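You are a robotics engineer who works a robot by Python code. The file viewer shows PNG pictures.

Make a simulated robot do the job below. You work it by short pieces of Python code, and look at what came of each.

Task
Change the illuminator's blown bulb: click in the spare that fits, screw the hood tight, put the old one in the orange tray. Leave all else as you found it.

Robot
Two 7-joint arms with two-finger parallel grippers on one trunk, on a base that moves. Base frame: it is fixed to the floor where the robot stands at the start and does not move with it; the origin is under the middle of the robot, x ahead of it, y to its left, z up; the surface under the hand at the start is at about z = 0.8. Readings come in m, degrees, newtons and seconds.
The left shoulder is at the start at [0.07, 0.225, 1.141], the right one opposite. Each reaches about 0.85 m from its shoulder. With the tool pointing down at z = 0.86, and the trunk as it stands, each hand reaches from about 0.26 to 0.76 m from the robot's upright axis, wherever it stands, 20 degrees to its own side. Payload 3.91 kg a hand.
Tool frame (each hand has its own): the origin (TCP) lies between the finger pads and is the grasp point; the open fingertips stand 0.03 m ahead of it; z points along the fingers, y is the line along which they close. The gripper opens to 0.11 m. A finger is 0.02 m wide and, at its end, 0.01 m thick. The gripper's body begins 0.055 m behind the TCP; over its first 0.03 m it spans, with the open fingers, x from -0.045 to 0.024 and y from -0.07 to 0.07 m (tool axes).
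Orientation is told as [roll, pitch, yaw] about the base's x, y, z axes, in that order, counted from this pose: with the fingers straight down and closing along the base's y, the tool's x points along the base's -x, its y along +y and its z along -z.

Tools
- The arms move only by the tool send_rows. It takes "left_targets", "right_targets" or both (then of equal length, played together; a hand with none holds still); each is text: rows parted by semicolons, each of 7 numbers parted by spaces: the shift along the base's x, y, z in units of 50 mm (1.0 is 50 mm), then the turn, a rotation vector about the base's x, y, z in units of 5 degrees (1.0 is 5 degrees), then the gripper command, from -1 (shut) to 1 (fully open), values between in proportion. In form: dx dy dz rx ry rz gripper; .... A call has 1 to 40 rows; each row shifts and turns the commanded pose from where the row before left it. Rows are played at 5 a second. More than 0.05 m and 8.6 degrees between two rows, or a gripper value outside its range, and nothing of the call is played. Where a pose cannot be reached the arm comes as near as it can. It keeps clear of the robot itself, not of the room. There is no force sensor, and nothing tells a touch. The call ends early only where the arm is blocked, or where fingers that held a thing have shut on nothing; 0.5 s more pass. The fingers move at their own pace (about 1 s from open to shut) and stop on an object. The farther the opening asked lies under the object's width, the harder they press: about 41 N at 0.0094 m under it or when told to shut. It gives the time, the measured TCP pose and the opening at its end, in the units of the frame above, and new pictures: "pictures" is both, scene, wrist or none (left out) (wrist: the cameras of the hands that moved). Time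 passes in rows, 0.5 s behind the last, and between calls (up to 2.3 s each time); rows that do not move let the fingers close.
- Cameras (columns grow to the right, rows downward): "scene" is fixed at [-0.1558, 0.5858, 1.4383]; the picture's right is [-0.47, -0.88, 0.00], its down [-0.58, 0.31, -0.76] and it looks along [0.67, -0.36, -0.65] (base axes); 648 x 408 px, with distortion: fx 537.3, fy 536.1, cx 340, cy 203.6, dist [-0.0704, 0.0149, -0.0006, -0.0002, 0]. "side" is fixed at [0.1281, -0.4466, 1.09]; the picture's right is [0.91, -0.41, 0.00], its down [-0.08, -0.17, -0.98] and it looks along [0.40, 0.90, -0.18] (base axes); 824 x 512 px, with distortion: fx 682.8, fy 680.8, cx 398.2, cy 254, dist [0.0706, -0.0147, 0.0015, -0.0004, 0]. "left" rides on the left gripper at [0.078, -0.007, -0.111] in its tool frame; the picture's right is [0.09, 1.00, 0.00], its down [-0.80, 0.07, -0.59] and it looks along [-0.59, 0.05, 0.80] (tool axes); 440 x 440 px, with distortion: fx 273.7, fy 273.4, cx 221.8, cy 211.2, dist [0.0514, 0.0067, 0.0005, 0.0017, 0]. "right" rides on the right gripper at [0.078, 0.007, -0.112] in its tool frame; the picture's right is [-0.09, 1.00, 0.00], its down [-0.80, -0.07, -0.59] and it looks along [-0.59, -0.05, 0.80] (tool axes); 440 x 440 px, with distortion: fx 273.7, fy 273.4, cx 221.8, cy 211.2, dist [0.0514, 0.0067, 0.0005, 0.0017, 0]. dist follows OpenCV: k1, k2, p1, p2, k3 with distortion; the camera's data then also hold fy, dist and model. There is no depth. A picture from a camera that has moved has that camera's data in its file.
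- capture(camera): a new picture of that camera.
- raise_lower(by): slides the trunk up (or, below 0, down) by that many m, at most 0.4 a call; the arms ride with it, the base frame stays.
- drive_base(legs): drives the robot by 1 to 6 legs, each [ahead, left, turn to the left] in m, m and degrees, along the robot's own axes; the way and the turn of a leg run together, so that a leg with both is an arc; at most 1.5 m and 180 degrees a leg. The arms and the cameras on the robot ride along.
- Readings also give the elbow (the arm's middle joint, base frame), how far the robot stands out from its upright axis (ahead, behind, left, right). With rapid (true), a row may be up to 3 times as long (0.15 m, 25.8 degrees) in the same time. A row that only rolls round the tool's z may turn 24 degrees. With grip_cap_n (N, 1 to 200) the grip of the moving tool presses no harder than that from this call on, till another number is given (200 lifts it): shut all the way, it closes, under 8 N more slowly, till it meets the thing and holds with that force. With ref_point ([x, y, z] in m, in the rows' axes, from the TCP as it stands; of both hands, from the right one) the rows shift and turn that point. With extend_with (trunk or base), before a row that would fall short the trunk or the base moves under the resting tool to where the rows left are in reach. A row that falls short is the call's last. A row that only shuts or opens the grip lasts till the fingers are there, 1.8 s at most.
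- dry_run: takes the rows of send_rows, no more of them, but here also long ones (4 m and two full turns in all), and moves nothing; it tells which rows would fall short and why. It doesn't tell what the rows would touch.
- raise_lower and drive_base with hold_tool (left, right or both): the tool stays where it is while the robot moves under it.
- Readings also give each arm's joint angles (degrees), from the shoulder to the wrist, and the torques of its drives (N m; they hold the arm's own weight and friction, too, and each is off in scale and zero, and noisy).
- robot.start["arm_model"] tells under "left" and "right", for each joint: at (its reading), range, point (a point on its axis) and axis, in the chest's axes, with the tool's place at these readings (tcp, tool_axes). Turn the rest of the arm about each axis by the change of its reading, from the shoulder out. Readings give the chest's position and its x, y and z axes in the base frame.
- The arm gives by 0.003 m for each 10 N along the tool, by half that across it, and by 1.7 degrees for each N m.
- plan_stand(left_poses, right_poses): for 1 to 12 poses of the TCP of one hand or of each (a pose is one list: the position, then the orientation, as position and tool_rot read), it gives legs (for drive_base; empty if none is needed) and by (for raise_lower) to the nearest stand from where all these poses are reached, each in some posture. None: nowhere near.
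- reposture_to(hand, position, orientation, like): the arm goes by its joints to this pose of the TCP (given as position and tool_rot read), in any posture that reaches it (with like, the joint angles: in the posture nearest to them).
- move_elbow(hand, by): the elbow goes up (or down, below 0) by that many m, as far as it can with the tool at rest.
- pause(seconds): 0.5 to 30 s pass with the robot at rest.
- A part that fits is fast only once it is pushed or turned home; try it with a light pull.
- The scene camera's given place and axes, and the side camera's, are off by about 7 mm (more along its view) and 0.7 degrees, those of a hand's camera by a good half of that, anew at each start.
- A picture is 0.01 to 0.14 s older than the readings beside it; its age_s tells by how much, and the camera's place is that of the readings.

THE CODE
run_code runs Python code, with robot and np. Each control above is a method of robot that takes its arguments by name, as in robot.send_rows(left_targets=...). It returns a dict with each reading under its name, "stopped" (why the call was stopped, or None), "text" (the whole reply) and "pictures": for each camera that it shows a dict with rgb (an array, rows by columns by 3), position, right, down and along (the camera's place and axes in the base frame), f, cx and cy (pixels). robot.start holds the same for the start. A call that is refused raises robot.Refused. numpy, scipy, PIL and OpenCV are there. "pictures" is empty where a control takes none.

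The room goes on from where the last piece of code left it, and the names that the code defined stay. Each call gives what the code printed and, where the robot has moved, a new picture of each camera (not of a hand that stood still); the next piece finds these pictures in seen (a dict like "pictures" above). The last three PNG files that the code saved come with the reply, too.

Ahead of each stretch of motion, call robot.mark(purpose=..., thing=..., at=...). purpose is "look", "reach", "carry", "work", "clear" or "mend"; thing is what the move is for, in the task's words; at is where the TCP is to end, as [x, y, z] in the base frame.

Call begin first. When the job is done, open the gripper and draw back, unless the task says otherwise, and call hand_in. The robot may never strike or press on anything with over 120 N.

Request:
begin()

```text
The code runs in /workdir/runs/start0.
t: 0.0
left_position: [0.383, 0.4794, 1.0639]
left_tool_rot: [-0.1, 0.1, 0.0]
left_finger_gap: 0.11
left_joint angles: [1.2, 128.1, 0.8, 100.7, -83.9, 37.6, 102.6]
left_joint torques: [8.49, 11.66, 6.61, -4.42, 0.04, -0.04, -0.07]
left_elbow: [0.085, 0.4607, 1.3262]
right_position: [0.4441, 0.0186, 1.0535]
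right_tool_rot: [-0.1, 0.0, 0.1]
right_finger_gap: 0.1101
right_joint angles: [148.9, 1.5, -127.8, 97.6, -45.7, 53.8, -172.2]
right_joint torques: [12.85, 5.42, 3.75, -6.52, 0.0, 0.07, -0.07]
right_elbow: [0.2373, -0.2166, 1.3894]
trunk travel left (down, up): [-0.636, 0.304]
robot x, y, heading: [0.0001, -0.0005, -0.2]
stands out: [0.489, 0.265, 0.55, 0.29]
chest position: [0.0035, 0.0018, 1.1407]
chest axes: [[1.0, 0.0, -0.0032], [0.0, 1.0, -0.0021], [0.0032, 0.0021, 1.0]]
at 0 s; pictures: scene, right, left, side
```

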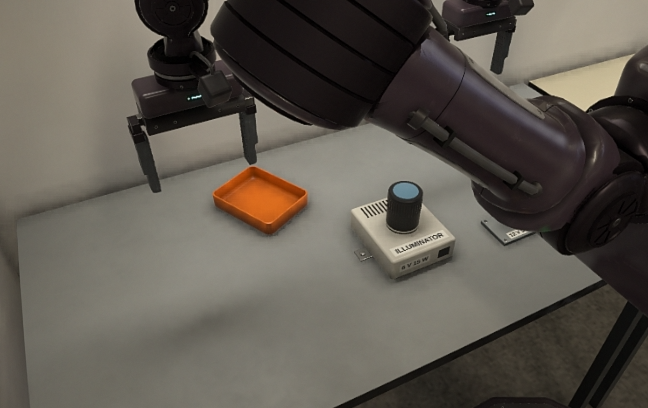

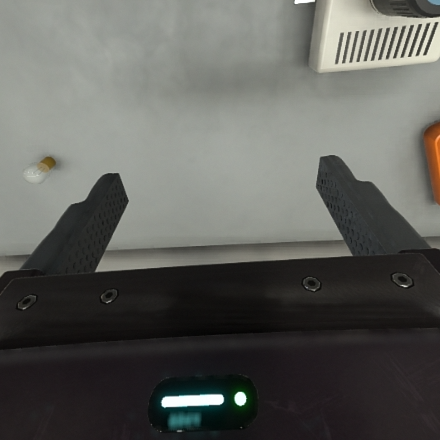

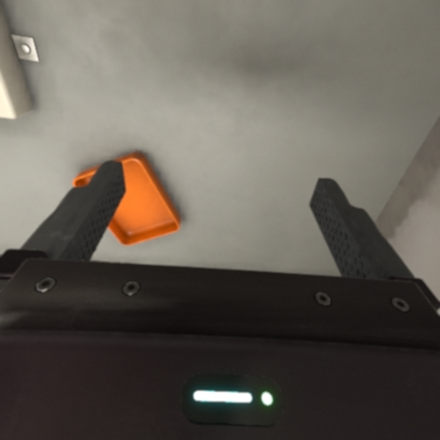

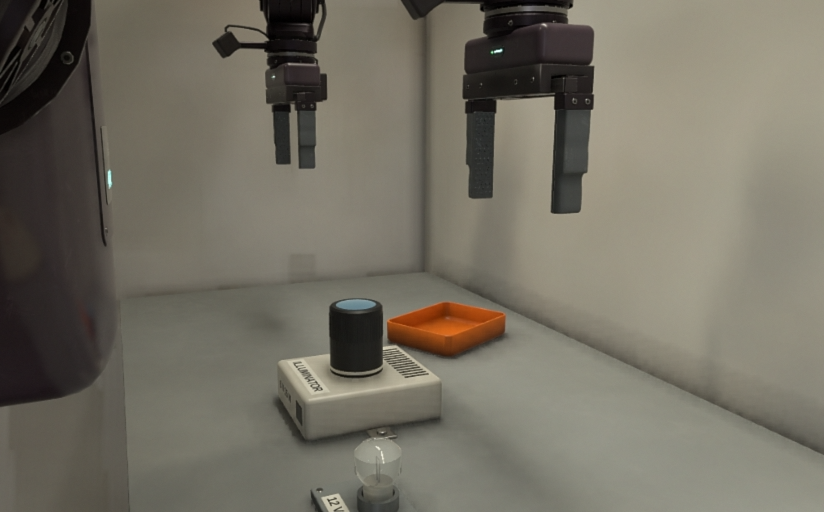

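```python
import cv2, json
from PIL import Image
print(robot.start.keys())
for k,v in robot.start['pictures'].items():
    print(k,{a:(b if a!='rgb' else b.shape) for a,b in v.items()})
print(robot.start['arm_model'])
P=robot.start['pictures']
def crop(p,box,s,name):
    im=Image.fromarray(p['rgb']).crop(box); im=im.resize((im.width*s,im.height*s),Image.BICUBIC); im.save(name)
crop(P['scene'],(320,150,560,310),5,'a.png')
crop(P['side'],(250,270,530,512),4,'b.png')
crop(P['right'],(0,0,440,260),3,'c.png')
```

```text
dict_keys(['stopped', 'text', 't', 'left_position', 'left_tool_rot', 'left_finger_gap', 'left_joint angles', 'left_joint torques', 'left_elbow', 'right_position', 'right_tool_rot', 'right_finger_gap', 'right_joint angles', 'right_joint torques', 'right_elbow', 'trunk travel left (down, up)', 'robot x, y, heading', 'stands out', 'chest position', 'chest axes', 'pictures', 'arm_model'])
scene {'position': array([-0.1558,  0.5858,  1.4383]), 'right': array([-0.473 , -0.8811,  0.    ]), 'down': array([-0.5762,  0.3093, -0.7565]), 'along': array([ 0.6665, -0.3578, -0.654 ]), 'f': 537.3, 'cx': 340.0, 'cy': 203.6, 'fy': 536.1, 'dist': array([-0.0704,  0.0149, -0.0006, -0.0002,  0.    ]), 'model': 'radial', 'age_s': 0.04, 'rgb': (408, 648, 3)}
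right {'position': array([0.3642, 0.0261, 1.1654]), 'right': array([ 8.690e-02,  9.962e-01, -6.000e-04]), 'down': array([ 0.8013, -0.0695,  0.5942]), 'along': array([ 0.5919, -0.0522, -0.8043]), 'f': 273.7, 'cx': 221.8, 'cy': 211.2, 'fy': 273.4, 'dist': array([0.0514, 0.0067, 0.0005, 0.0017, 0.    ]), 'model': 'radial', 'age_s': 0.035, 'rgb': (440, 440, 3)}
left {'position': array([0.3073, 0.4733, 1.1749]), 'right': array([-0.0884,  0.9961, -0.    ]), 'down': array([0.8023, 0.0712, 0.5927]), 'along': array([ 0.5904,  0.0524, -0.8055]), 'f': 273.7, 'cx': 221.8, 'cy': 211.2, 'fy': 273.4, 'dist': array([0.0514, 0.0067, 0.0005, 0.0017, 0.    ]), 'model': 'radial', 'age_s': 0.044, 'rgb': (440, 440, 3)}
side {'position': array([ 0.1281, -0.4466,  1.09  ]), 'right': array([ 0.9127, -0.4086,  0.    ]), 'down': array([-0.0755, -0.1686, -0.9828]), 'along': array([ 0.4016,  0.897 , -0.1847]), 'f': 682.8, 'cx': 398.2, 'cy': 254.0, 'fy': 680.8, 'dist': array([ 0.0706, -0.0147,  0.0015, -0.0004,  0.    ]), 'model': 'radial', 'age_s': 0.022, 'rgb': (512, 824, 3)}
{'left': {'at': [1.23, 128.06, 0.81, 100.68, -83.93, 37.64, 102.64], 'range': [[-66.0, 170.0], [-23.0, 147.0], [-147.0, 147.0], [2.0, 144.0], [-84.0, 84.0], [-115.0, 115.0], [-172.0, 172.0]], 'point': [[0.0663, 0.1526, 0.0007], [0.0663, 0.2226, 0.0009], [0.065, 0.2934, 0.0565], [0.0817, 0.4582, 0.187], [0.3658, 0.4297, 0.1767], [0.3761, 0.4746, 0.1174], [0.3764, 0.4747, 0.0625]], 'axis': [[0.0, -1.0, -0.0021], [0.9997, 0.0, 0.0247], [0.0152, -0.786, -0.618], [0.0335, 0.6181, -0.7854], [-0.1702, -0.7708, -0.6139], [-0.9758, 0.2188, -0.0041], [-0.0049, -0.0031, 1.0]], 'slides': [False, False, False, False, False, False, False], 'tcp': [0.3771, 0.4752, -0.0725], 'tool_axes': [[-1.0, 0.0, -0.0049], [0.0, 1.0, 0.0031], [0.0049, 0.0031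, -1.0]]}, 'right': {'at': [148.88, 1.46, -127.83, 97.62, -45.68, 53.8, -172.19], 'range': [[-66.0, 170.0], [-23.0, 147.0], [-147.0, 147.0], [2.0, 144.0], [-84.0, 84.0], [-115.0, 115.0], [-172.0, 172.0]], 'point': [[0.0663, -0.1574, 0.0001], [0.0663, -0.2274, -0.0001], [0.1126, -0.2298, 0.0771], [0.2312, -0.2197, 0.2512], [0.375, 0.0061, 0.1513], [0.4352, 0.0144, 0.1074], [0.4355, 0.0146, 0.0524]], 'axis': [[0.0, -1.0, -0.0021], [0.8577, 0.0011, -0.5141], [0.514, -0.0272, 0.8574], [-0.6694, 0.6122, 0.4207], [0.5805, 0.0778, 0.8105], [-0.1361, 0.9907, 0.0024], [0.0056, 0.0032, -1.0]], 'slides': [False, False, False, False, False, False, False], 'tcp': [0.4362, 0.0151, -0.0826], 'tool_axes': [[-1.0, -0.0002, -0.0056], [-0.0002, 1.0, 0.0032], [0.0056, 0.0032, -1.0]]}}
at 0 s; pictures: a.png, b.png, c.png
```

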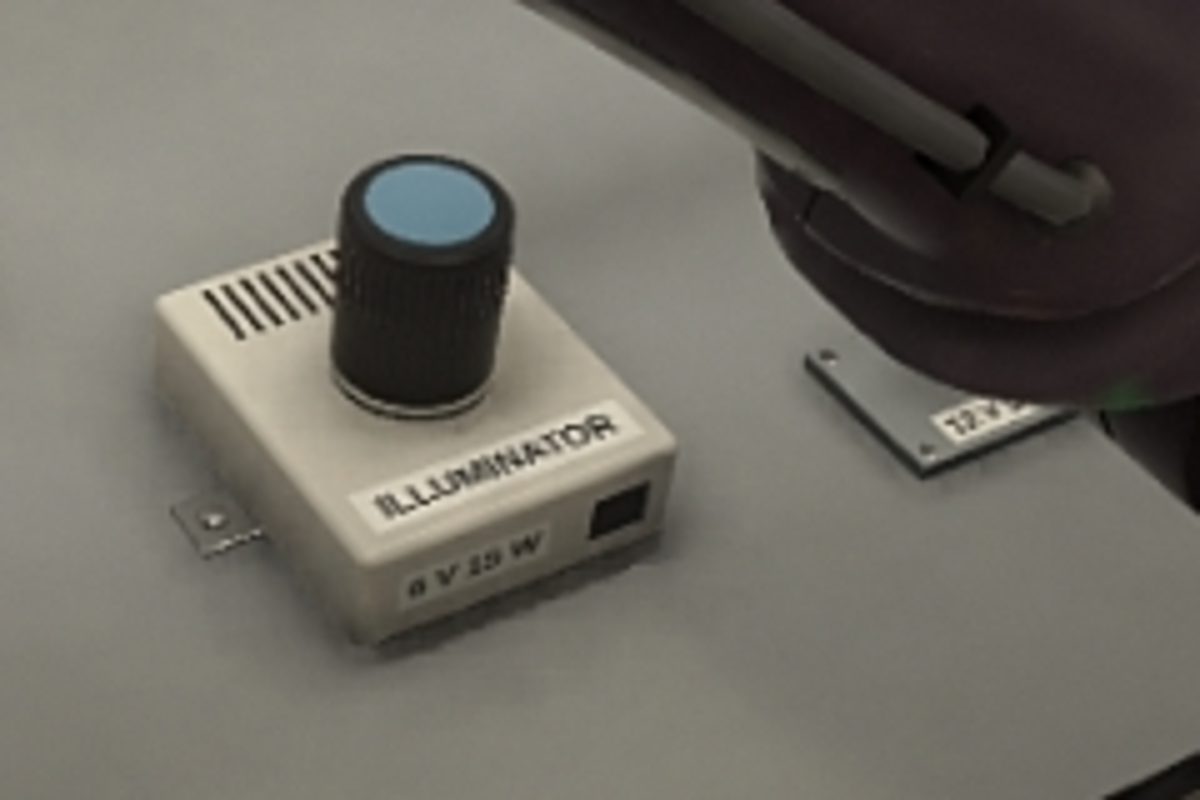

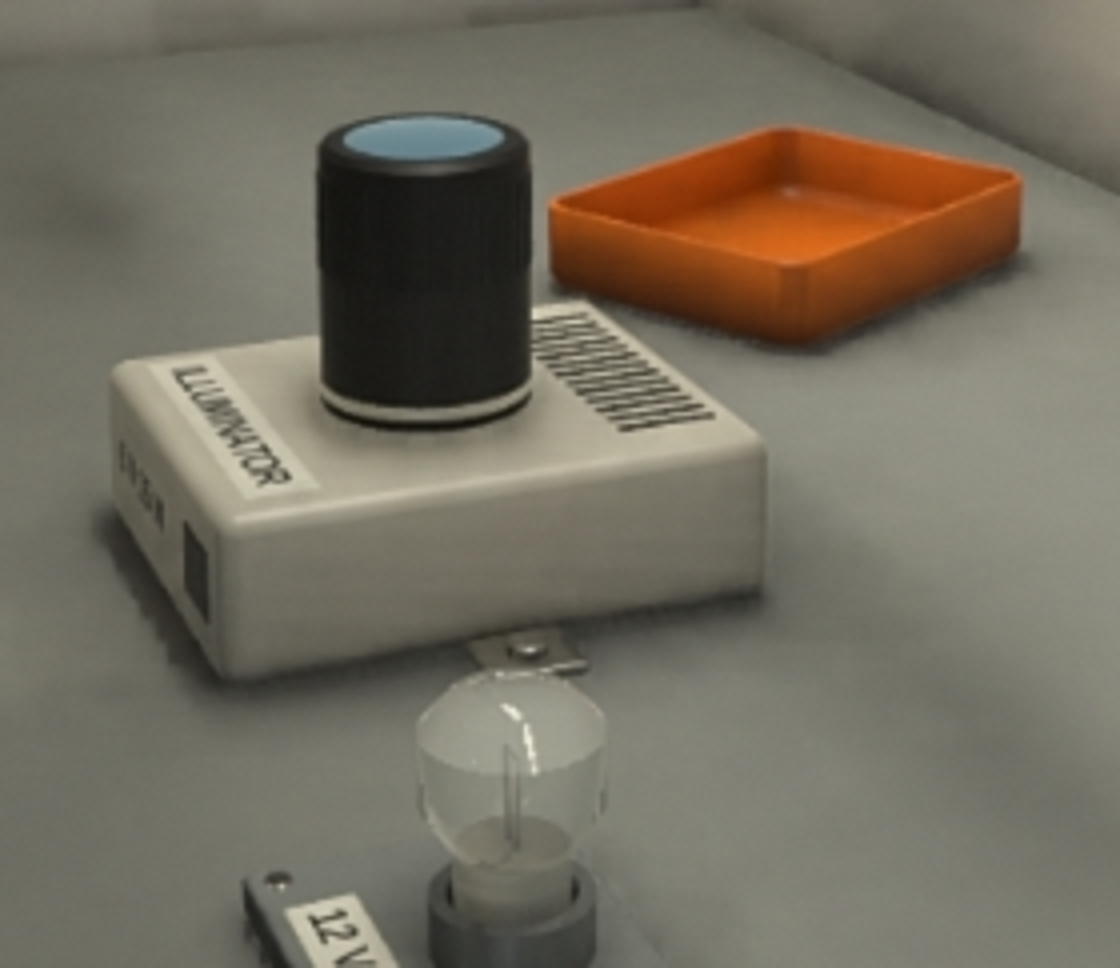

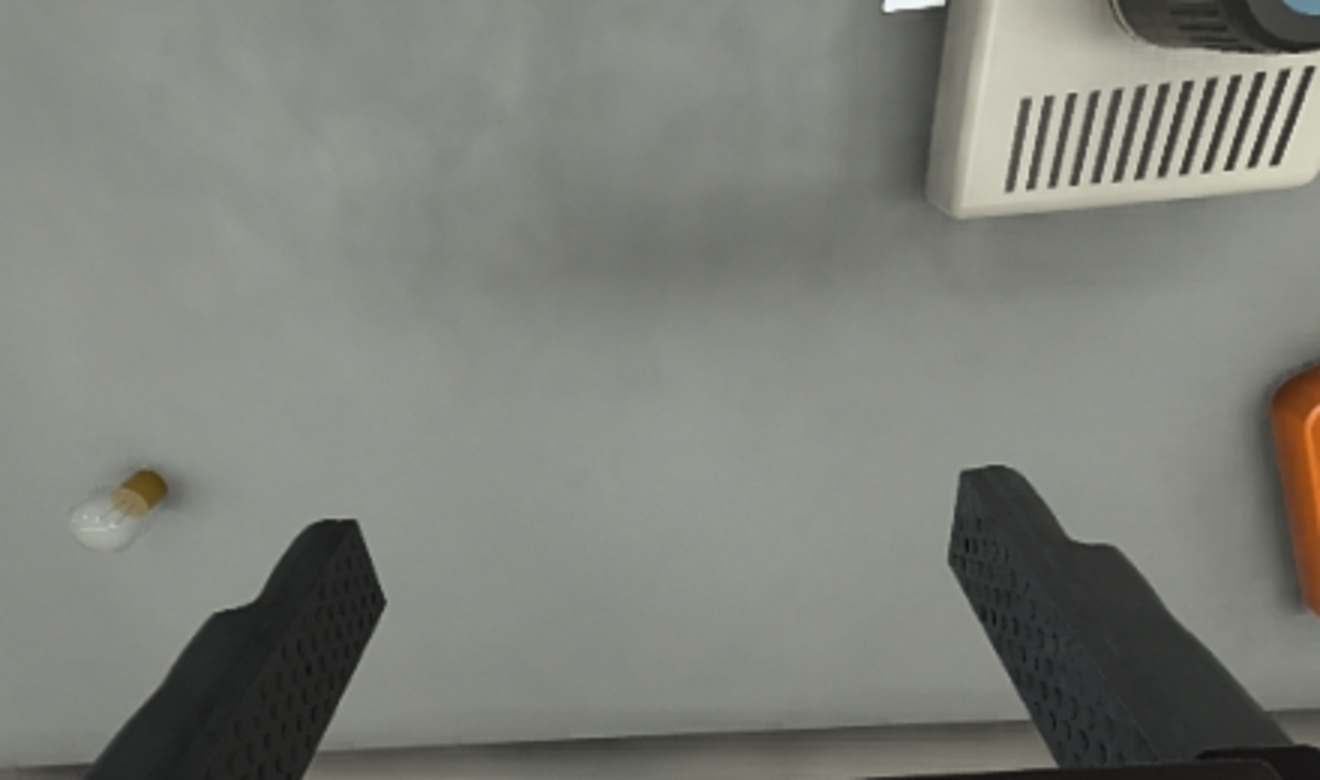

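```python
def K(p): return np.array([[p['f'],0,p['cx']],[0,p.get('fy',p['f']),p['cy']],[0,0,1.]])
def Rm(p): return np.array([p['right'],p['down'],p['along']],float)
def ray(p,uv):
    n=cv2.undistortPoints(np.array([[uv]],float),K(p),np.array(p['dist'],float))[0,0]
    d=Rm(p).T@np.array([n[0],n[1],1.]); return np.array(p['position'],float),d/np.linalg.norm(d)
def atz(p,uv,z):
    o,d=ray(p,uv); return o+d*(z-o[2])/d[2]
def proj(p,X):
    X=np.atleast_2d(np.array(X,float)); c=(X-p['position'])@Rm(p).T
    return cv2.projectPoints(c,np.zeros(3),np.zeros(3),K(p),np.array(p['dist'],float))[0][:,0]
def tri(*a):
    A=np.zeros((3,3));b=np.zeros(3);rs=[]
    for p,uv in a:
        o,d=ray(p,uv);M=np.eye(3)-np.outer(d,d);A+=M;b+=M@o;rs.append((M,o))
    X=np.linalg.solve(A,b); return X.round(4),[round(float(np.linalg.norm(M@(X-o))),4) for M,o in rs]
np.set_printoptions(precision=4,suppress=True)
S,D,R_,L_=P['scene'],P['side'],P['right'],P['left']
print('hood top',tri((S,(320+429/5,150+203/5)),(D,(250+424/4,270+138/4))))
print('box corner near-right top',tri((S,(320+677/5,150+441/5)),(D,(250+228/4,270+520/4))))
print('box corner near-left top',tri((S,(320+362/5,150+565/5)),(D,(250+115/4,270+368/4))))
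print('box far right top',tri((R_,(958/3,216/3)),(D,(250+762/4,270+440/4))))
print('box far left top',tri((S,(320+158/5,150+303/5)),(R_,(1310/3,183/3)),(D,(250+583/4,270+300/4))))
print('tab left screw',tri((S,(320+213/5,150+520/5)),(L_,(26,48))))
print('tab right screw',atz(D,(250+527/4,270+650/4),0.803))
print('rack screw',tri((S,(320+927/5,150+450/5)),(D,(250+278/4,270+880/4))))
print('rack screw2',atz(S,(320+827/5,150+356/5),0.805))
print('loose bulb',atz(R_,(150/3,487/3),0.8),atz(R_,(105/3,522/3),0.84))
print('tray',[atz(S,u,0.82) for u in [(212,194),(251,167),(309,194),(270,224)]])
print('tray',[atz(D,(250+u/4,270+v/4),0.82) for u,v in [(550,203),(785,127),(1022,175),(795,266)]])
print('bulb1',atz(D,(378,495),0.82))
```

```text
hood top (array([0.3649, 0.1905, 0.9086]), [0.0014, 0.0014])
box corner near-right top (array([0.2952, 0.1353, 0.8387]), [0.0011, 0.0011])
box corner near-left top (array([0.2985, 0.252 , 0.8373]), [0.001, 0.001])
box far right top (array([0.4293, 0.1231, 0.842 ]), [0.0002, 0.0002])
box far left top (array([0.4345, 0.245 , 0.8366]), [0.0027, 0.0036, 0.0039])
tab left screw (array([0.3693, 0.2578, 0.7987]), [0.0049, 0.0049])
tab right screw [0.3625 0.1151 0.803 ]
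rack screw (array([0.2763, 0.0378, 0.8044]), [0.0005, 0.0005])
rack screw2 [0.328 0.038 0.805]
loose bulb [ 0.5242 -0.2369  0.8   ] [ 0.5216 -0.2349  0.84  ]
tray [array([0.6069, 0.4384, 0.82  ]), array([0.6495, 0.3469, 0.82  ]), array([0.524 , 0.2841, 0.82  ]), array([0.4837, 0.3766, 0.82  ])]
tray [array([0.4932, 0.4057, 0.82  ]), array([0.6184, 0.4654, 0.82  ]), array([0.6648, 0.3695, 0.82  ]), array([0.5372, 0.3062, 0.82  ])]
bulb1 [ 0.3059 -0.0129  0.82  ]
at 0 s; pictures: none, as the robot has not moved
```

```python
from scipy.spatial.transform import Rotation as Ro
R0=np.diag([-1.,1,-1])
def Rtool(rpy): return Ro.from_euler('xyz',rpy,degrees=True).as_matrix()@R0
def g(w): return float(np.clip(w/0.11*2-1,-1,1))
def row(d,r,gr): return ' '.join('%.5f'%x for x in list(np.array(d)/0.05)+list(np.array(r)/5.)+[gr])
def seg(d,r,g0,g1=None,n=None,v=0.03,w=8.4):
    d=np.array(d,float); r=np.array(r,float) if np.ndim(r) else np.array([0,0,float(r)])
    if g1 is None: g1=g0
    if n is None: n=max(1,int(np.ceil(max(np.linalg.norm(d)/v,np.linalg.norm(r)/w)-1e-9)))
    return [row(d/n,r/n,g0+(g1-g0)*(i+1)/n) for i in range(n)]
J=lambda rows:';'.join(rows)
st=robot.start
p0=np.array(st['right_position'])
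H=np.array([0.365,0.188,0.909])
r1=seg(np.array([0.42,0.08,1.04])-p0,-125,1)
r2=seg(np.array([H[0],H[1],0.98])-np.array([0.42,0.08,1.04]),-160,1)
print(len(r1),len(r2))
print(robot.dry_run(right_targets=J(r1+r2+seg([0,0,-0.085],0,1)))['text'])
print(robot.dry_run(right_targets=J(r1+r2+seg([0,0,-0.085],0,1,n=1)+seg([0,0,0],360,1,n=4)))['text'])
```

```text
15 20
right hand would fall short: row 34, 35 (row 34: the arm would meet the robot's body; short by 0.006 m and 7.0 degrees; no clear posture reaches the last pose from here; it does with the base 0.071 m ahead and 0.071 to the left; it does with the tool turned by [4.0, 14.0, 0.0] degrees about the base axes; with extend_with the robot looks for a place from which the rows are in reach)
right hand would fall short: row 34, 35, 36, 37, 38, 39, 40 (row 34: the arm would meet the robot's body; short by 0.006 m and 7.0 degrees; no clear posture reaches the last pose from here; it does with the base 0.071 m ahead and 0.071 to the left; it does with the tool turned by [4.0, 14.0, 0.0] degrees about the base axes; with extend_with the robot looks for a place from which the rows are in reach)
at 0 s; pictures: scene, side
```

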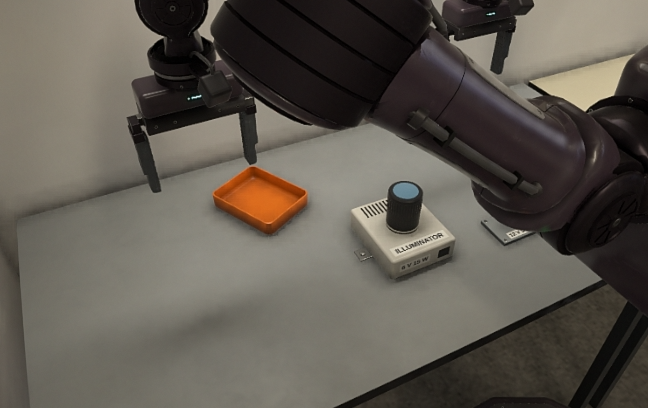

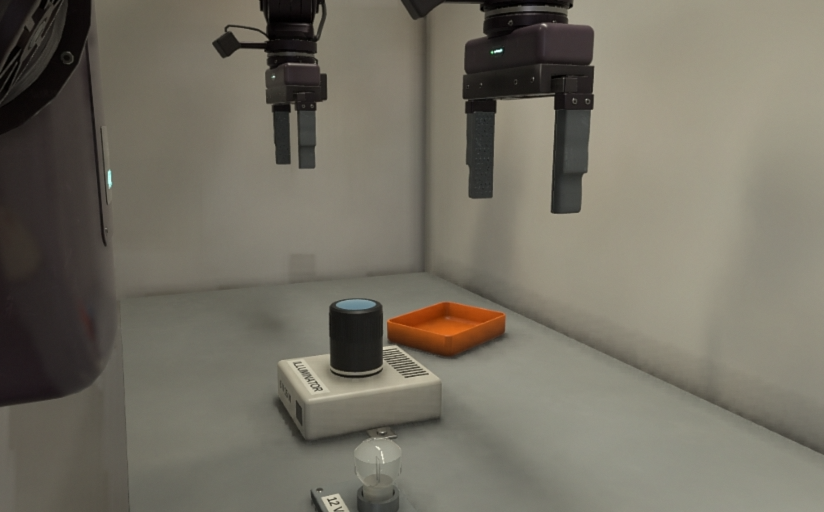

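```python
pl=np.array(st['left_position'])
def dr(hand,p0,pts,n=6):
    rows=[];p=np.array(p0,float)
    for q,yaw in pts:
        rows+=seg(np.array(q)-p,yaw,1,n=n);p=np.array(q,float)
    return robot.dry_run(**{hand+'_targets':J(rows)})['text']
for yaw in (0,-90,-180,-270):
    print('R hood',yaw,dr('right',p0,[((0.365,0.188,0.98),yaw),((0.365,0.188,0.89),0)]))
for yaw in (0,-90,-180,-270):
    print('L hood',yaw,dr('left',pl,[((0.365,0.188,0.98),yaw),((0.365,0.188,0.89),0)]))
print('L tray',dr('left',pl,[((0.57,0.37,0.98),0),((0.57,0.37,0.85),0)]))
for y in (-0.01,-0.07,-0.13):
    print('R rack',y,dr('right',p0,[((0.306,y,0.98),-20),((0.306,y,0.85),0)]))
```

```text
R hood 0 right hand would fall short: row 5 (row 5: the arm would meet the robot's body; short by 0.033 m and 0.0 degrees; no clear posture reaches the last pose from here; it does with the base 0.071 m ahead and 0.071 to the left; it does with the tool turned by [11.0, 11.0, 0.0] degrees about the base axes; with extend_with the robot looks for a place from which the rows are in reach)
R hood -90 right hand would fall short: row 6, 7, 8, 9, 10, 11, 12 (row 6: the arm would meet the robot's body; short by 0.033 m and 15.0 degrees; no clear posture reaches the last pose from here; it does with the base 0.071 m ahead and 0.071 to the left; it does with the tool turned by [11.0, 11.0, 0.0] degrees about the base axes; with extend_with the robot looks for a place from which the rows are in reach)
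R hood -180 right hand would fall short: row 6, 7, 8, 9, 10, 11, 12 (row 6: the arm would meet the robot's body; short by 0.015 m and 14.0 degrees; no clear posture reaches the last pose from here; it does with the base 0.071 m ahead and 0.071 to the left; it does with the tool turned by [15.0, 0.0, 0.0] degrees about the base axes; with extend_with the robot looks for a place from which the rows are in reach)
R hood -270 right hand would fall short: row 6, 7, 8, 9, 10, 11, 12 (row 6: the arm would meet the robot's body; short by 0.011 m and 15.0 degrees; no clear posture reaches the last pose from here; it does with the base 0.071 m ahead and 0.071 to the left; it does with the tool turned by [11.0, 11.0, 0.0] degrees about the base axes; with extend_with the robot looks for a place from which the rows are in reach)
L hood 0 every row is in reach
L hood -90 every row is in reach
L hood -180 every row is in reach
L hood -270 every row is in reach
L tray every row is in reach
R rack -0.01 every row is in reach
R rack -0.07 every row is in reach
R rack -0.13 every row is in reach
at 0 s; pictures: scene, side
```

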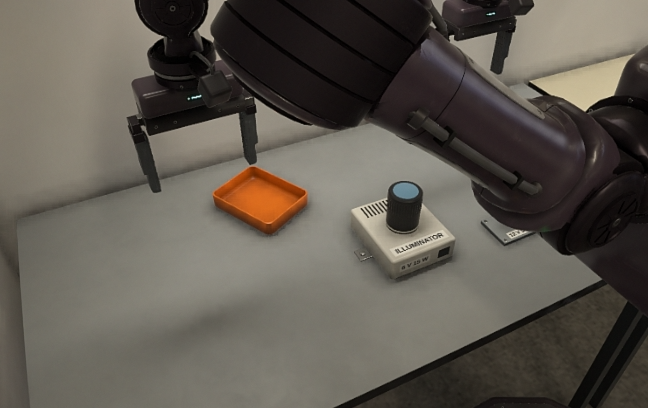

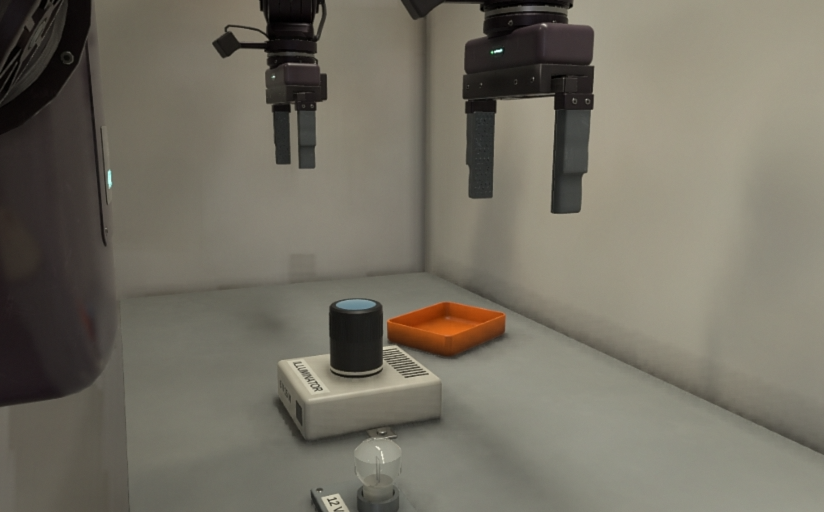

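```python
def ps(l=None,r=None):
    kw={}
    if l: kw['left_poses']=l
    if r: kw['right_poses']=r
    try: return robot.plan_stand(**kw)['text']
    except Exception as e: return repr(e)
hood=[[0.365,0.188,0.89,0,0,0],[0.365,0.188,0.99,0,0,0]]
tray=[[0.57,0.37,0.85,0,0,0]]
rack=[[0.306,-0.07,0.85,0,0,0],[0.306,-0.13,0.85,0,0,0],[0.306,-0.13,0.95,0,0,0]]
loose=[[0.524,-0.236,0.85,0,0,0]]
print(1,ps(l=hood+tray))
print(2,ps(l=hood+tray+rack))
print(3,ps(r=hood))
print(4,ps(r=hood+rack))
print(5,ps(r=hood+rack+tray))
print(6,ps(l=hood,r=hood+rack+tray))
print(7,ps(l=hood+tray+rack,r=hood))
print(8,ps(l=hood+tray+loose))
print(9,ps(l=hood,r=hood+loose+tray))
```

```text
1 legs: []
by: 0.0
2 legs: [[0.075, 0.0, 0.0]]
by: 0.2
3 legs: [[0.0, 0.075, 0.0]]
by: 0.0
4 legs: [[0.0, 0.075, 0.0]]
by: 0.0
5 legs: [[0.075, 0.3, 0.0]]
by: 0.0
6 legs: [[0.075, 0.225, 0.0], [0.0, 0.0, 15.0]]
by: 0.2
7 legs: [[0.15, 0.0, 0.0], [0.0, 0.0, 15.0]]
by: 0.3
8 legs: [[-0.075, -0.075, 0.0], [0.0, 0.0, -30.0]]
by: -0.1
9 legs: [[0.075, 0.225, 0.0], [0.0, 0.0, 15.0]]
by: 0.2
at 0 s; pictures: scene, side
```

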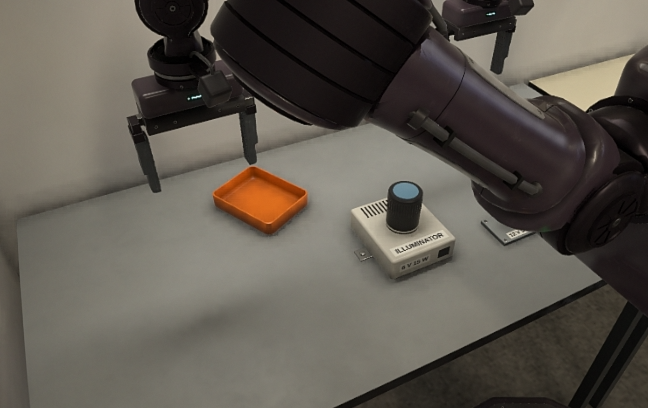

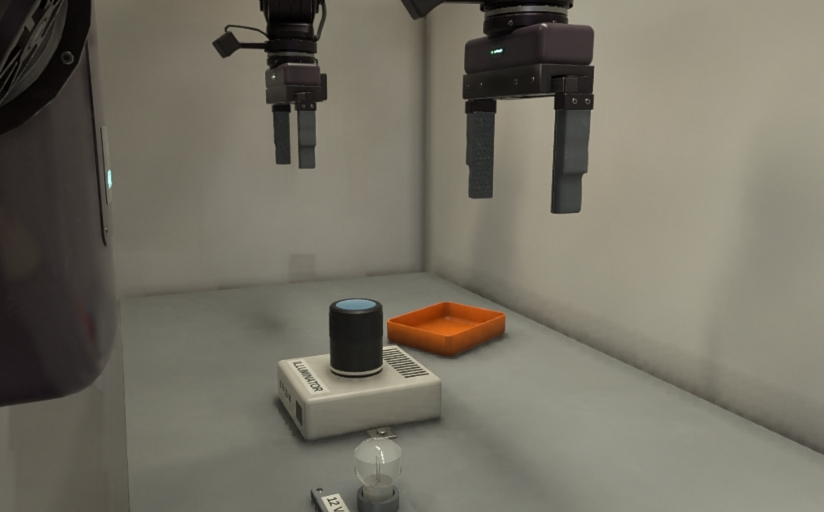

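```python
print('table corner far-left',atz(S,(17,217),0.8),'left edge',atz(S,(30,400),0.8),'front edge',atz(S,(340,404),0.8),atz(S,(600,283),0.8),'back',atz(S,(200,170),0.8))
print('side: table corner',atz(D,(425,272),0.8),atz(D,(125,298),0.8))
for z in (0.0,0.3,0.5,0.7): print('leg',z,atz(S,(590,400),z),atz(S,(635,312),z),'base',atz(S,(520,398),z))
def tob(q,b):
    c,s=np.cos(np.radians(b[2])),np.sin(np.radians(b[2])); x,y=q[0]-b[0],q[1]-b[1]
    return [c*x+s*y,-s*x+c*y,q[2]]
for b in [(0,0.1,0),(0,0.15,0),(0,0.2,0),(0,0.1,15),(0,0.15,15),(0,0.1,25),(0,0.15,25)]:
    t=np.array(tob((0.565,0.36,0.84),b)); dirv=t[:2]-[0.07,-0.225]; dirv/=np.linalg.norm(dirv)
    out=[]
    for tilt in (0,15,30,45):
        rows=seg(np.array(tob((0.365,0.188,0.96),b))-p0,-20,1,n=4)+seg([0,0,-0.08],0,1,n=2)+seg([0,0,0.08],0,1,n=2)+seg(t+[0,0,0.06]-tob((0.365,0.188,0.96),b),np.array([dirv[1],-dirv[0],0])*tilt,1,n=8)+seg([0,0,-0.06],0,1,n=2)
        out.append((tilt,robot.dry_run(right_targets=J(rows))['text'][:110]))
    print(b,t);[print('   ',o) for o in out]
    print('    rack',dr('right',p0,[(tob((0.306,-0.13,0.96),b),-20),(tob((0.306,-0.13,0.85),b),0),(tob((0.306,-0.07,0.85),b),0)])[:110])
```

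```text
table corner far-left [0.7379 0.7687 0.8   ] left edge [0.3397 0.7787 0.8   ] front edge [0.149  0.4221 0.8   ] [ 0.132  -0.0335  0.8   ] back [0.7143 0.4315 0.8   ]
side: table corner [0.7275 0.7599 0.8   ] [0.1701 0.7824 0.8   ]
leg 0.0 [ 0.188  -0.4289 -0.    ] [ 0.3425 -0.8143  0.    ] base [ 0.2949 -0.2526  0.    ]
leg 0.3 [ 0.1163 -0.2172  0.3   ] [ 0.2386 -0.5222  0.3   ] base [ 0.2009 -0.0778  0.3   ]
leg 0.5 [ 0.0685 -0.0761  0.5   ] [ 0.1693 -0.3276  0.5   ] base [0.1382 0.0388 0.5   ]
leg 0.7 [0.0207 0.065  0.7   ] [ 0.1    -0.1329  0.7   ] base [0.0756 0.1554 0.7   ]
(0, 0.1, 0) [0.565 0.26  0.84 ]
    (0, "right hand would fall short: row 11, 13, 14, 15, 16 (row 11: the arm would meet the robot's body; short by 0.0")
    (15, "right hand would fall short: row 11, 14, 15, 16 (row 11: the arm would meet the robot's body; short by 0.011 m")
    (30, "right hand would fall short: row 14, 17, 18 (row 14: the arm would meet the robot's body; short by 0.022 m and")
    (45, 'every row is in reach')
    rack right hand would fall short: row 6 (row 6: joint 4, 7 at its end (1 is at the shoulder); short by 0.006 m and 
(0, 0.15, 0) [0.565 0.21  0.84 ]
    (0, "right hand would fall short: row 12, 14, 15, 16 (row 12: the arm would meet the robot's body; short by 0.011 m")
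    (15, "right hand would fall short: row 14, 16, 18 (row 14: the arm would meet the robot's body; short by 0.032 m and")
    (30, 'every row is in reach')
    (45, 'every row is in reach')
    rack right hand would fall short: row 5, 6, 7, 8, 9, 10, 11, 12, 13, 14, 15, 16, 17 (row 5: joint 3, 7 at its end (
(0, 0.2, 0) [0.565 0.16  0.84 ]
    (0, "right hand would fall short: row 14, 15, 16 (row 14: the arm would meet the robot's body; short by 0.022 m and")
    (15, "right hand would fall short: row 16 (row 16: the arm would meet the robot's body; short by 0.018 m and 1.0 deg")
    (30, 'every row is in reach')
    (45, 'every row is in reach')
    rack right hand would fall short: row 4, 5, 6, 7, 8, 9, 10, 11, 12, 13, 14, 15, 16, 17, 18 (row 4: joint 3, 7 at it
(0, 0.1, 15) [0.613  0.1049 0.84  ]
    (0, "right hand would fall short: row 15, 16 (row 15: the arm would meet the robot's body; short by 0.032 m and 0.0")
    (15, 'every row is in reach')
    (30, 'every row is in reach')
    (45, 'every row is in reach')
    rack right hand would fall short: row 5, 6, 7, 8, 9, 10, 11, 12, 13, 14, 15, 16, 17, 18 (row 5: joint 4, 7 at its e
(0, 0.15, 15) [0.6001 0.0566 0.84  ]
    (0, "right hand would fall short: row 16 (row 16: the arm would meet the robot's body; short by 0.004 m and 0.0 deg")
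    (15, 'every row is in reach')
    (30, 'every row is in reach')
    (45, 'every row is in reach')
    rack right hand would fall short: row 4, 5, 6, 7, 8, 9, 10, 11, 12, 13, 14, 15, 16, 17, 18 (row 4: joint 1, 3, 4, 7
(0, 0.1, 25) [ 0.6219 -0.0031  0.84  ]
    (0, 'right hand would fall short: row 16 (row 16: joint 3, 7 at its end (1 is at the shoulder); short by 0.005 m an')
    (15, 'every row is in reach')
    (30, 'every row is in reach')
    (45, 'every row is in reach')
    rack right hand would fall short: row 4, 5, 6, 7, 8, 9, 10, 11, 12, 13, 14, 15, 16, 17, 18 (row 4: joint 4, 5, 7 at
(0, 0.15, 25) [ 0.6008 -0.0485  0.84  ]
    (0, 'every row is in reach')
    (15, 'every row is in reach')
    (30, 'every row is in reach')
    (45, 'every row is in reach')
    rack right hand would fall short: row 4, 5, 6, 7, 8, 9, 10, 11, 12, 13, 14, 15, 16, 17, 18 (row 4: joint 4, 7 at it
at 0 s; pictures: scene, side
```

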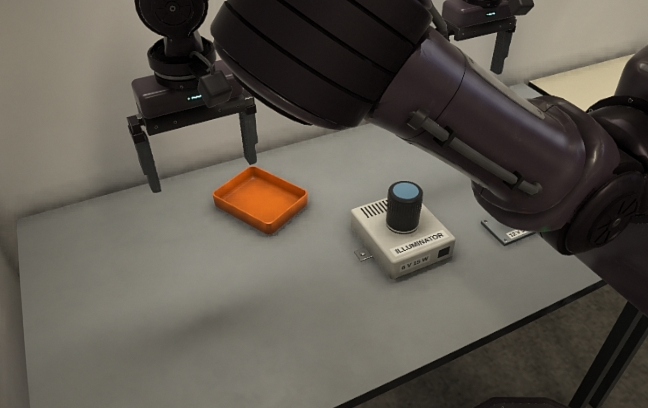

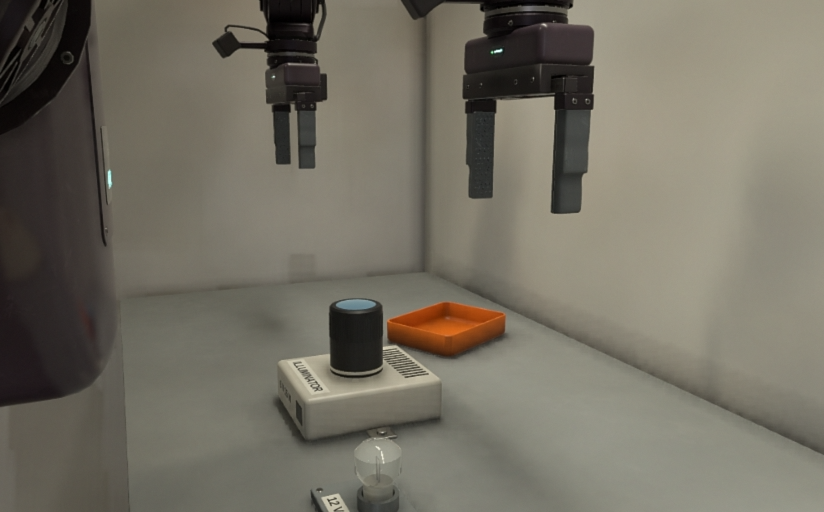

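```python
for b in [(0,0.10,0),(0,0.13,0)]:
    T=lambda q:tob(q,b)
    for yaw in (-270,-300,-330):
        print(b,'hood',yaw,dr('right',p0,[(T((0.365,0.188,0.98)),yaw),(T((0.365,0.188,0.88)),0),(T((0.365,0.188,0.88)),330),(T((0.365,0.188,1.0)),0)],n=8)[:150])
    print('    rack',dr('right',p0,[(T((0.365,0.188,0.98)),-90),(T((0.306,-0.13,0.96)),0),(T((0.306,-0.13,0.84)),0),(T((0.306,-0.07,0.84)),0),(T((0.524,-0.236,0.84)),0)])[:150])
    for yaw in (0,-45,-90):
        print('    left',yaw,dr('left',pl,[(T((0.365,0.188+0.1,0.98)),yaw),(T((0.365,0.188+0.1,0.87)),0),(T((0.57,0.37,0.84)),0)])[:150])
    print(ps(l=[T(q[:3])+[0,0,-90] for q in hood+tray]))
```

```text
(0, 0.1, 0) hood -270 right hand would fall short: row 24, 25, 26, 27, 28, 29, 30, 31, 32 (row 24: the arm would meet the robot's body; short by 0.0 m and 37.0 degrees; ano
(0, 0.1, 0) hood -300 right hand would fall short: row 24, 25, 26, 27, 28, 29, 30, 31, 32 (row 24: the arm would meet the robot's body; short by 0.0 m and 7.0 degrees; anot
(0, 0.1, 0) hood -330 every row is in reach
    rack every row is in reach
    left 0 left hand would fall short: row 18 (row 18: joint 1, 2 at its end (1 is at the shoulder); short by 0.018 m and 0.0 degrees; another posture of the arm
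    left -45 left hand would fall short: row 18 (row 18: joint 1, 2 at its end (1 is at the shoulder); short by 0.018 m and 0.0 degrees; another posture of the arm
    left -90 left hand would fall short: row 18 (row 18: joint 1, 2 at its end (1 is at the shoulder); short by 0.018 m and 0.0 degrees; another posture of the arm
legs: []
by: 0.0
(0, 0.13, 0) hood -270 right hand would fall short: row 24, 25, 26, 27, 28, 29, 30, 31, 32 (row 24: the arm would meet the robot's body; short by 0.0 m and 36.0 degrees; ano
(0, 0.13, 0) hood -300 right hand would fall short: row 24, 25, 26, 27, 28 (row 24: the arm would meet the robot's body; short by 0.0 m and 6.0 degrees; another posture of t
(0, 0.13, 0) hood -330 every row is in reach
    rack every row is in reach
    left 0 left hand would fall short: row 17, 18 (row 17: joint 1, 2 at its end (1 is at the shoulder); short by 0.007 m and 0.0 degrees; another posture of the
    left -45 left hand would fall short: row 17, 18 (row 17: joint 1, 2 at its end (1 is at the shoulder); short by 0.007 m and 0.0 degrees; another posture of the
    left -90 left hand would fall short: row 17, 18 (row 17: joint 1, 2 at its end (1 is at the shoulder); short by 0.007 m and 0.0 degrees; another posture of the
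legs: [[0.075, 0.0, 0.0]]
by: 0.0
at 0 s; pictures: scene, side
```

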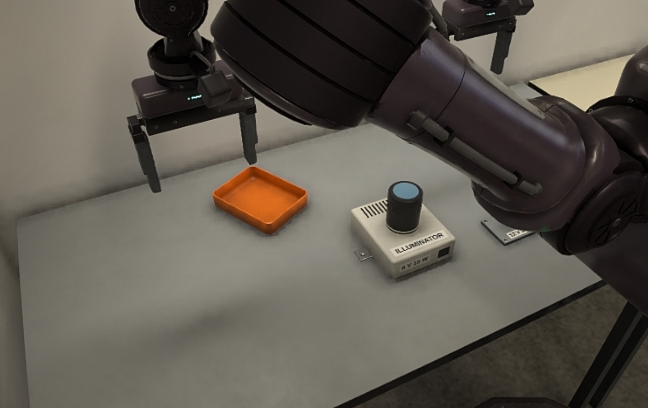

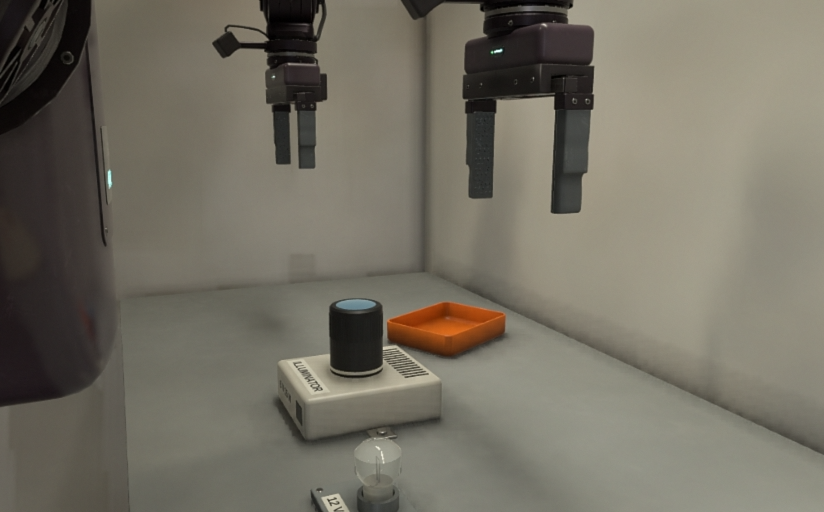

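```python
def dr2(pts,n=6):
    rows=[];p=pl.copy()
    for q,yaw in pts:
        rows+=seg(np.array(q)-p,yaw,1,n=n);p=np.array(q,float)
    rr=seg([0,-0.25,0],-60,1,n=3); rr+=seg([0,0,0],0,1,n=len(rows)-3)
    return robot.dry_run(left_targets=J(rows),right_targets=J(rr))['text']
for b in [(0,0.08,0),(0,0.10,0),(0,0.13,0)]:
    T=lambda q:tob(q,b)
    for yaw in (0,-90):
        print(b,yaw,dr2([(T((0.365,0.188,0.98)),yaw),(T((0.365,0.188,0.87)),0),(T((0.365,0.188,0.97)),0),(T((0.45,0.42,0.97)),0),(T((0.57,0.37,0.9)),0),(T((0.57,0.37,0.845)),0)]))
```

```text
(0, 0.08, 0) 0 left hand would fall short: row 6, 7, 8, 9, 10, 11, 12, 13, 14, 15, 16, 17, 18, 36 (row 6: joint 5, 7 at its end (1 is at the shoulder); short by 0.035 m and 0.0 degrees; another posture of the arm reaches the last pose; with extend_with the robot looks for a place from which the rows are in reach)
(0, 0.08, 0) -90 left hand would fall short: row 36 (row 36: joint 1, 2 at its end (1 is at the shoulder); short by 0.005 m and 0.0 degrees; another posture of the arm reaches the last pose; with extend_with the robot looks for a place from which the rows are in reach)
(0, 0.1, 0) 0 left hand would fall short: row 6, 7, 8, 9, 10, 11, 12, 13, 14, 15, 16, 17, 18, 34, 35, 36 (row 6: joint 5, 7 at its end (1 is at the shoulder); short by 0.054 m and 0.0 degrees; another posture of the arm reaches the last pose; with extend_with the robot looks for a place from which the rows are in reach)
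(0, 0.1, 0) -90 left hand would fall short: row 8, 9, 10, 11, 12, 13, 14, 15, 16, 34, 35, 36 (row 8: joint 1, 2, 5 at its end (1 is at the shoulder); short by 0.01 m and 0.0 degrees; another posture of the arm reaches the last pose; with extend_with the robot looks for a place from which the rows are in reach)
(0, 0.13, 0) 0 left hand would fall short: row 5, 6, 7, 8, 9, 10, 11, 12, 13, 14, 15, 16, 17, 18, 19, 30, 31, 32, 33, 34, 35, 36 (row 5: joint 5, 7 at its end (1 is at the shoulder); short by 0.01 m and 0.0 degrees; another posture of the arm reaches the last pose; with extend_with the robot looks for a place from which the rows are in reach)
(0, 0.13, 0) -90 left hand would fall short: row 6, 7, 8, 9, 10, 11, 12, 13, 14, 15, 16, 17, 18, 30, 31, 32, 33, 34, 35, 36 (row 6: joint 2, 5 at its end (1 is at the shoulder); short by 0.033 m and 7.0 degrees; another posture of the arm reaches the last pose; with extend_with the robot looks for a place from which the rows are in reach)
at 0 s; pictures: scene, side
```

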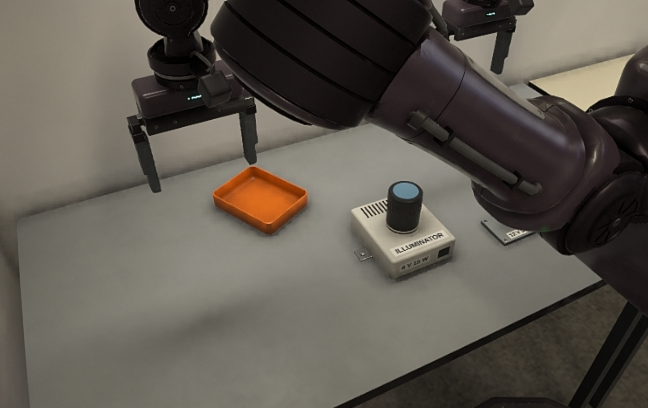

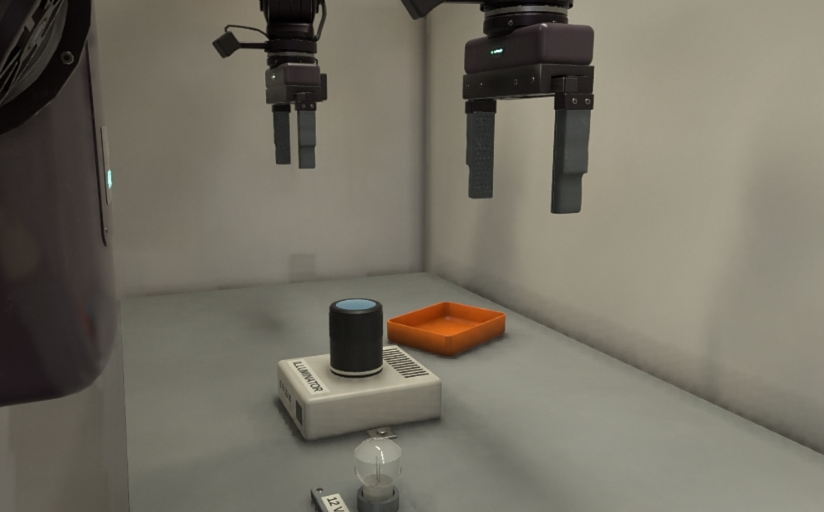

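```python
for dz in (0,-0.05,0.05):
  for by in (0.05,0.07,0.09):
    T=lambda q:[q[0],q[1]-by,q[2]-dz]
    print(dz,by,'R',dr('right',p0,[(T((0.365,0.188,0.98)),-320),(T((0.365,0.188,0.87)),0),(T((0.365,0.188,0.87)),320),(T((0.365,0.188,1.0)),0)],n=8)[:90])
    print('        L',dr2([(T((0.365,0.188,0.98)),-90),(T((0.365,0.188,0.87)),0),(T((0.365,0.188,0.97)),0),(T((0.45,0.42,0.97)),0),(T((0.565,0.37,0.9)),0),(T((0.565,0.37,0.845)),0)])[:110])
```

```text
0 0.05 R every row is in reach
        L every row is in reach
0 0.07 R every row is in reach
        L every row is in reach
0 0.09 R every row is in reach
        L left hand would fall short: row 11, 12, 13 (row 11: joint 1, 2 at its end (1 is at the shoulder); short by 0.0
-0.05 0.05 R every row is in reach
        L every row is in reach
-0.05 0.07 R every row is in reach
        L every row is in reach
-0.05 0.09 R every row is in reach
        L every row is in reach
0.05 0.05 R every row is in reach
        L left hand would fall short: row 34, 35, 36 (row 34: joint 1, 2 at its end (1 is at the shoulder); short by 0.0
0.05 0.07 R every row is in reach
        L left hand would fall short: row 11, 12, 13, 33, 34, 35, 36 (row 11: joint 1, 2 at its end (1 is at the shoulde
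0.05 0.09 R every row is in reach
        L left hand would fall short: row 8, 9, 10, 11, 12, 13, 14, 15, 16, 31, 32, 33, 34, 35, 36 (row 8: joint 1, 2 at
at 0 s; pictures: scene, side
```

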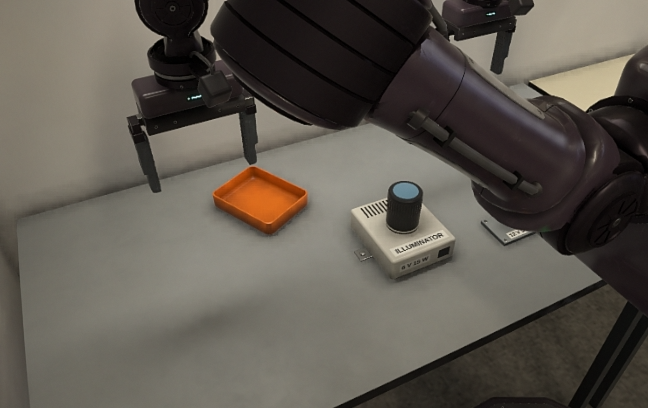

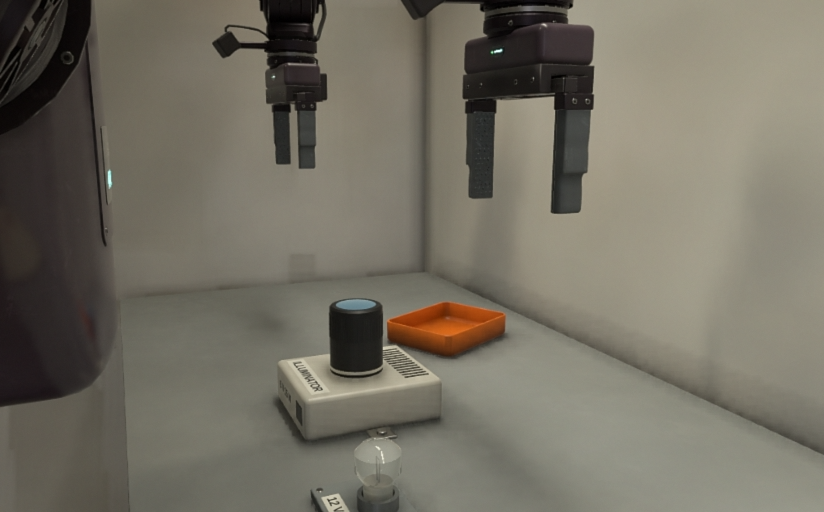

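```python
robot.mark(purpose='reach',thing='hood',at=[0.365,0.188,0.895])
r=robot.drive_base(legs=[[0,0.06,0]])
print(r['text'])
last=r
def show(r,h):
    print(h,'t',r['t'],'stop',r['stopped'],'pos',r[h+'_position'],'rot',r[h+'_tool_rot'],'gap',r[h+'_finger_gap'],'\n   q',r[h+'_joint angles'],'tau',r[h+'_joint torques'],'chest',r['chest position'])
p=np.array(r['right_position'])
rows=seg(np.array([0.415,0.115,1.025])-p,-125,1)
print(robot.dry_run(right_targets=J(rows))['text'])
r=robot.send_rows(right_targets=J(rows)); show(r,'right'); last=r
```

```text
t: 1.6
left_position: [0.3841, 0.5395, 1.062]
left_tool_rot: [-0.2, 0.2, 0.0]
left_finger_gap: 0.11
left_joint angles: [1.2, 128.1, 0.9, 100.7, -84.0, 37.7, 102.7]
left_joint torques: [8.8, 12.13, 6.87, -4.26, -0.03, 0.01, -0.04]
left_elbow: [0.0863, 0.5222, 1.3249]
right_position: [0.4427, 0.0807, 1.055]
right_tool_rot: [-0.1, 0.1, 0.1]
right_finger_gap: 0.1101
right_joint angles: [148.9, 1.5, -127.9, 97.6, -45.7, 53.9, -172.3]
right_joint torques: [13.4, 5.75, 3.49, -6.3, 0.08, -0.02, -0.12]
right_elbow: [0.2371, -0.1561, 1.3921]
trunk travel left (down, up): [-0.636, 0.304]
robot x, y, heading: [0.001, 0.0614, 0.1]
stands out: [0.489, 0.265, 0.55, 0.289]
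chest position: [0.0039, 0.0622, 1.1403]
chest axes: [[1.0, -0.0001, -0.0032], [0.0001, 1.0, -0.0029], [0.0032, 0.0029, 1.0]]
every row is in reach
right t 5.8 stop None pos [0.4154, 0.1131, 1.0269] rot [-0.3, -0.1, -125.0] gap 0.1101 
   q [131.8, 3.3, -108.2, 95.6, -69.9, 40.1, -52.2] tau [14.31, 4.15, 6.34, -4.69, -0.07, 0.11, -0.03] chest [0.0029, 0.0623, 1.1397]
at 6 s; pictures: scene, right, left, side
```

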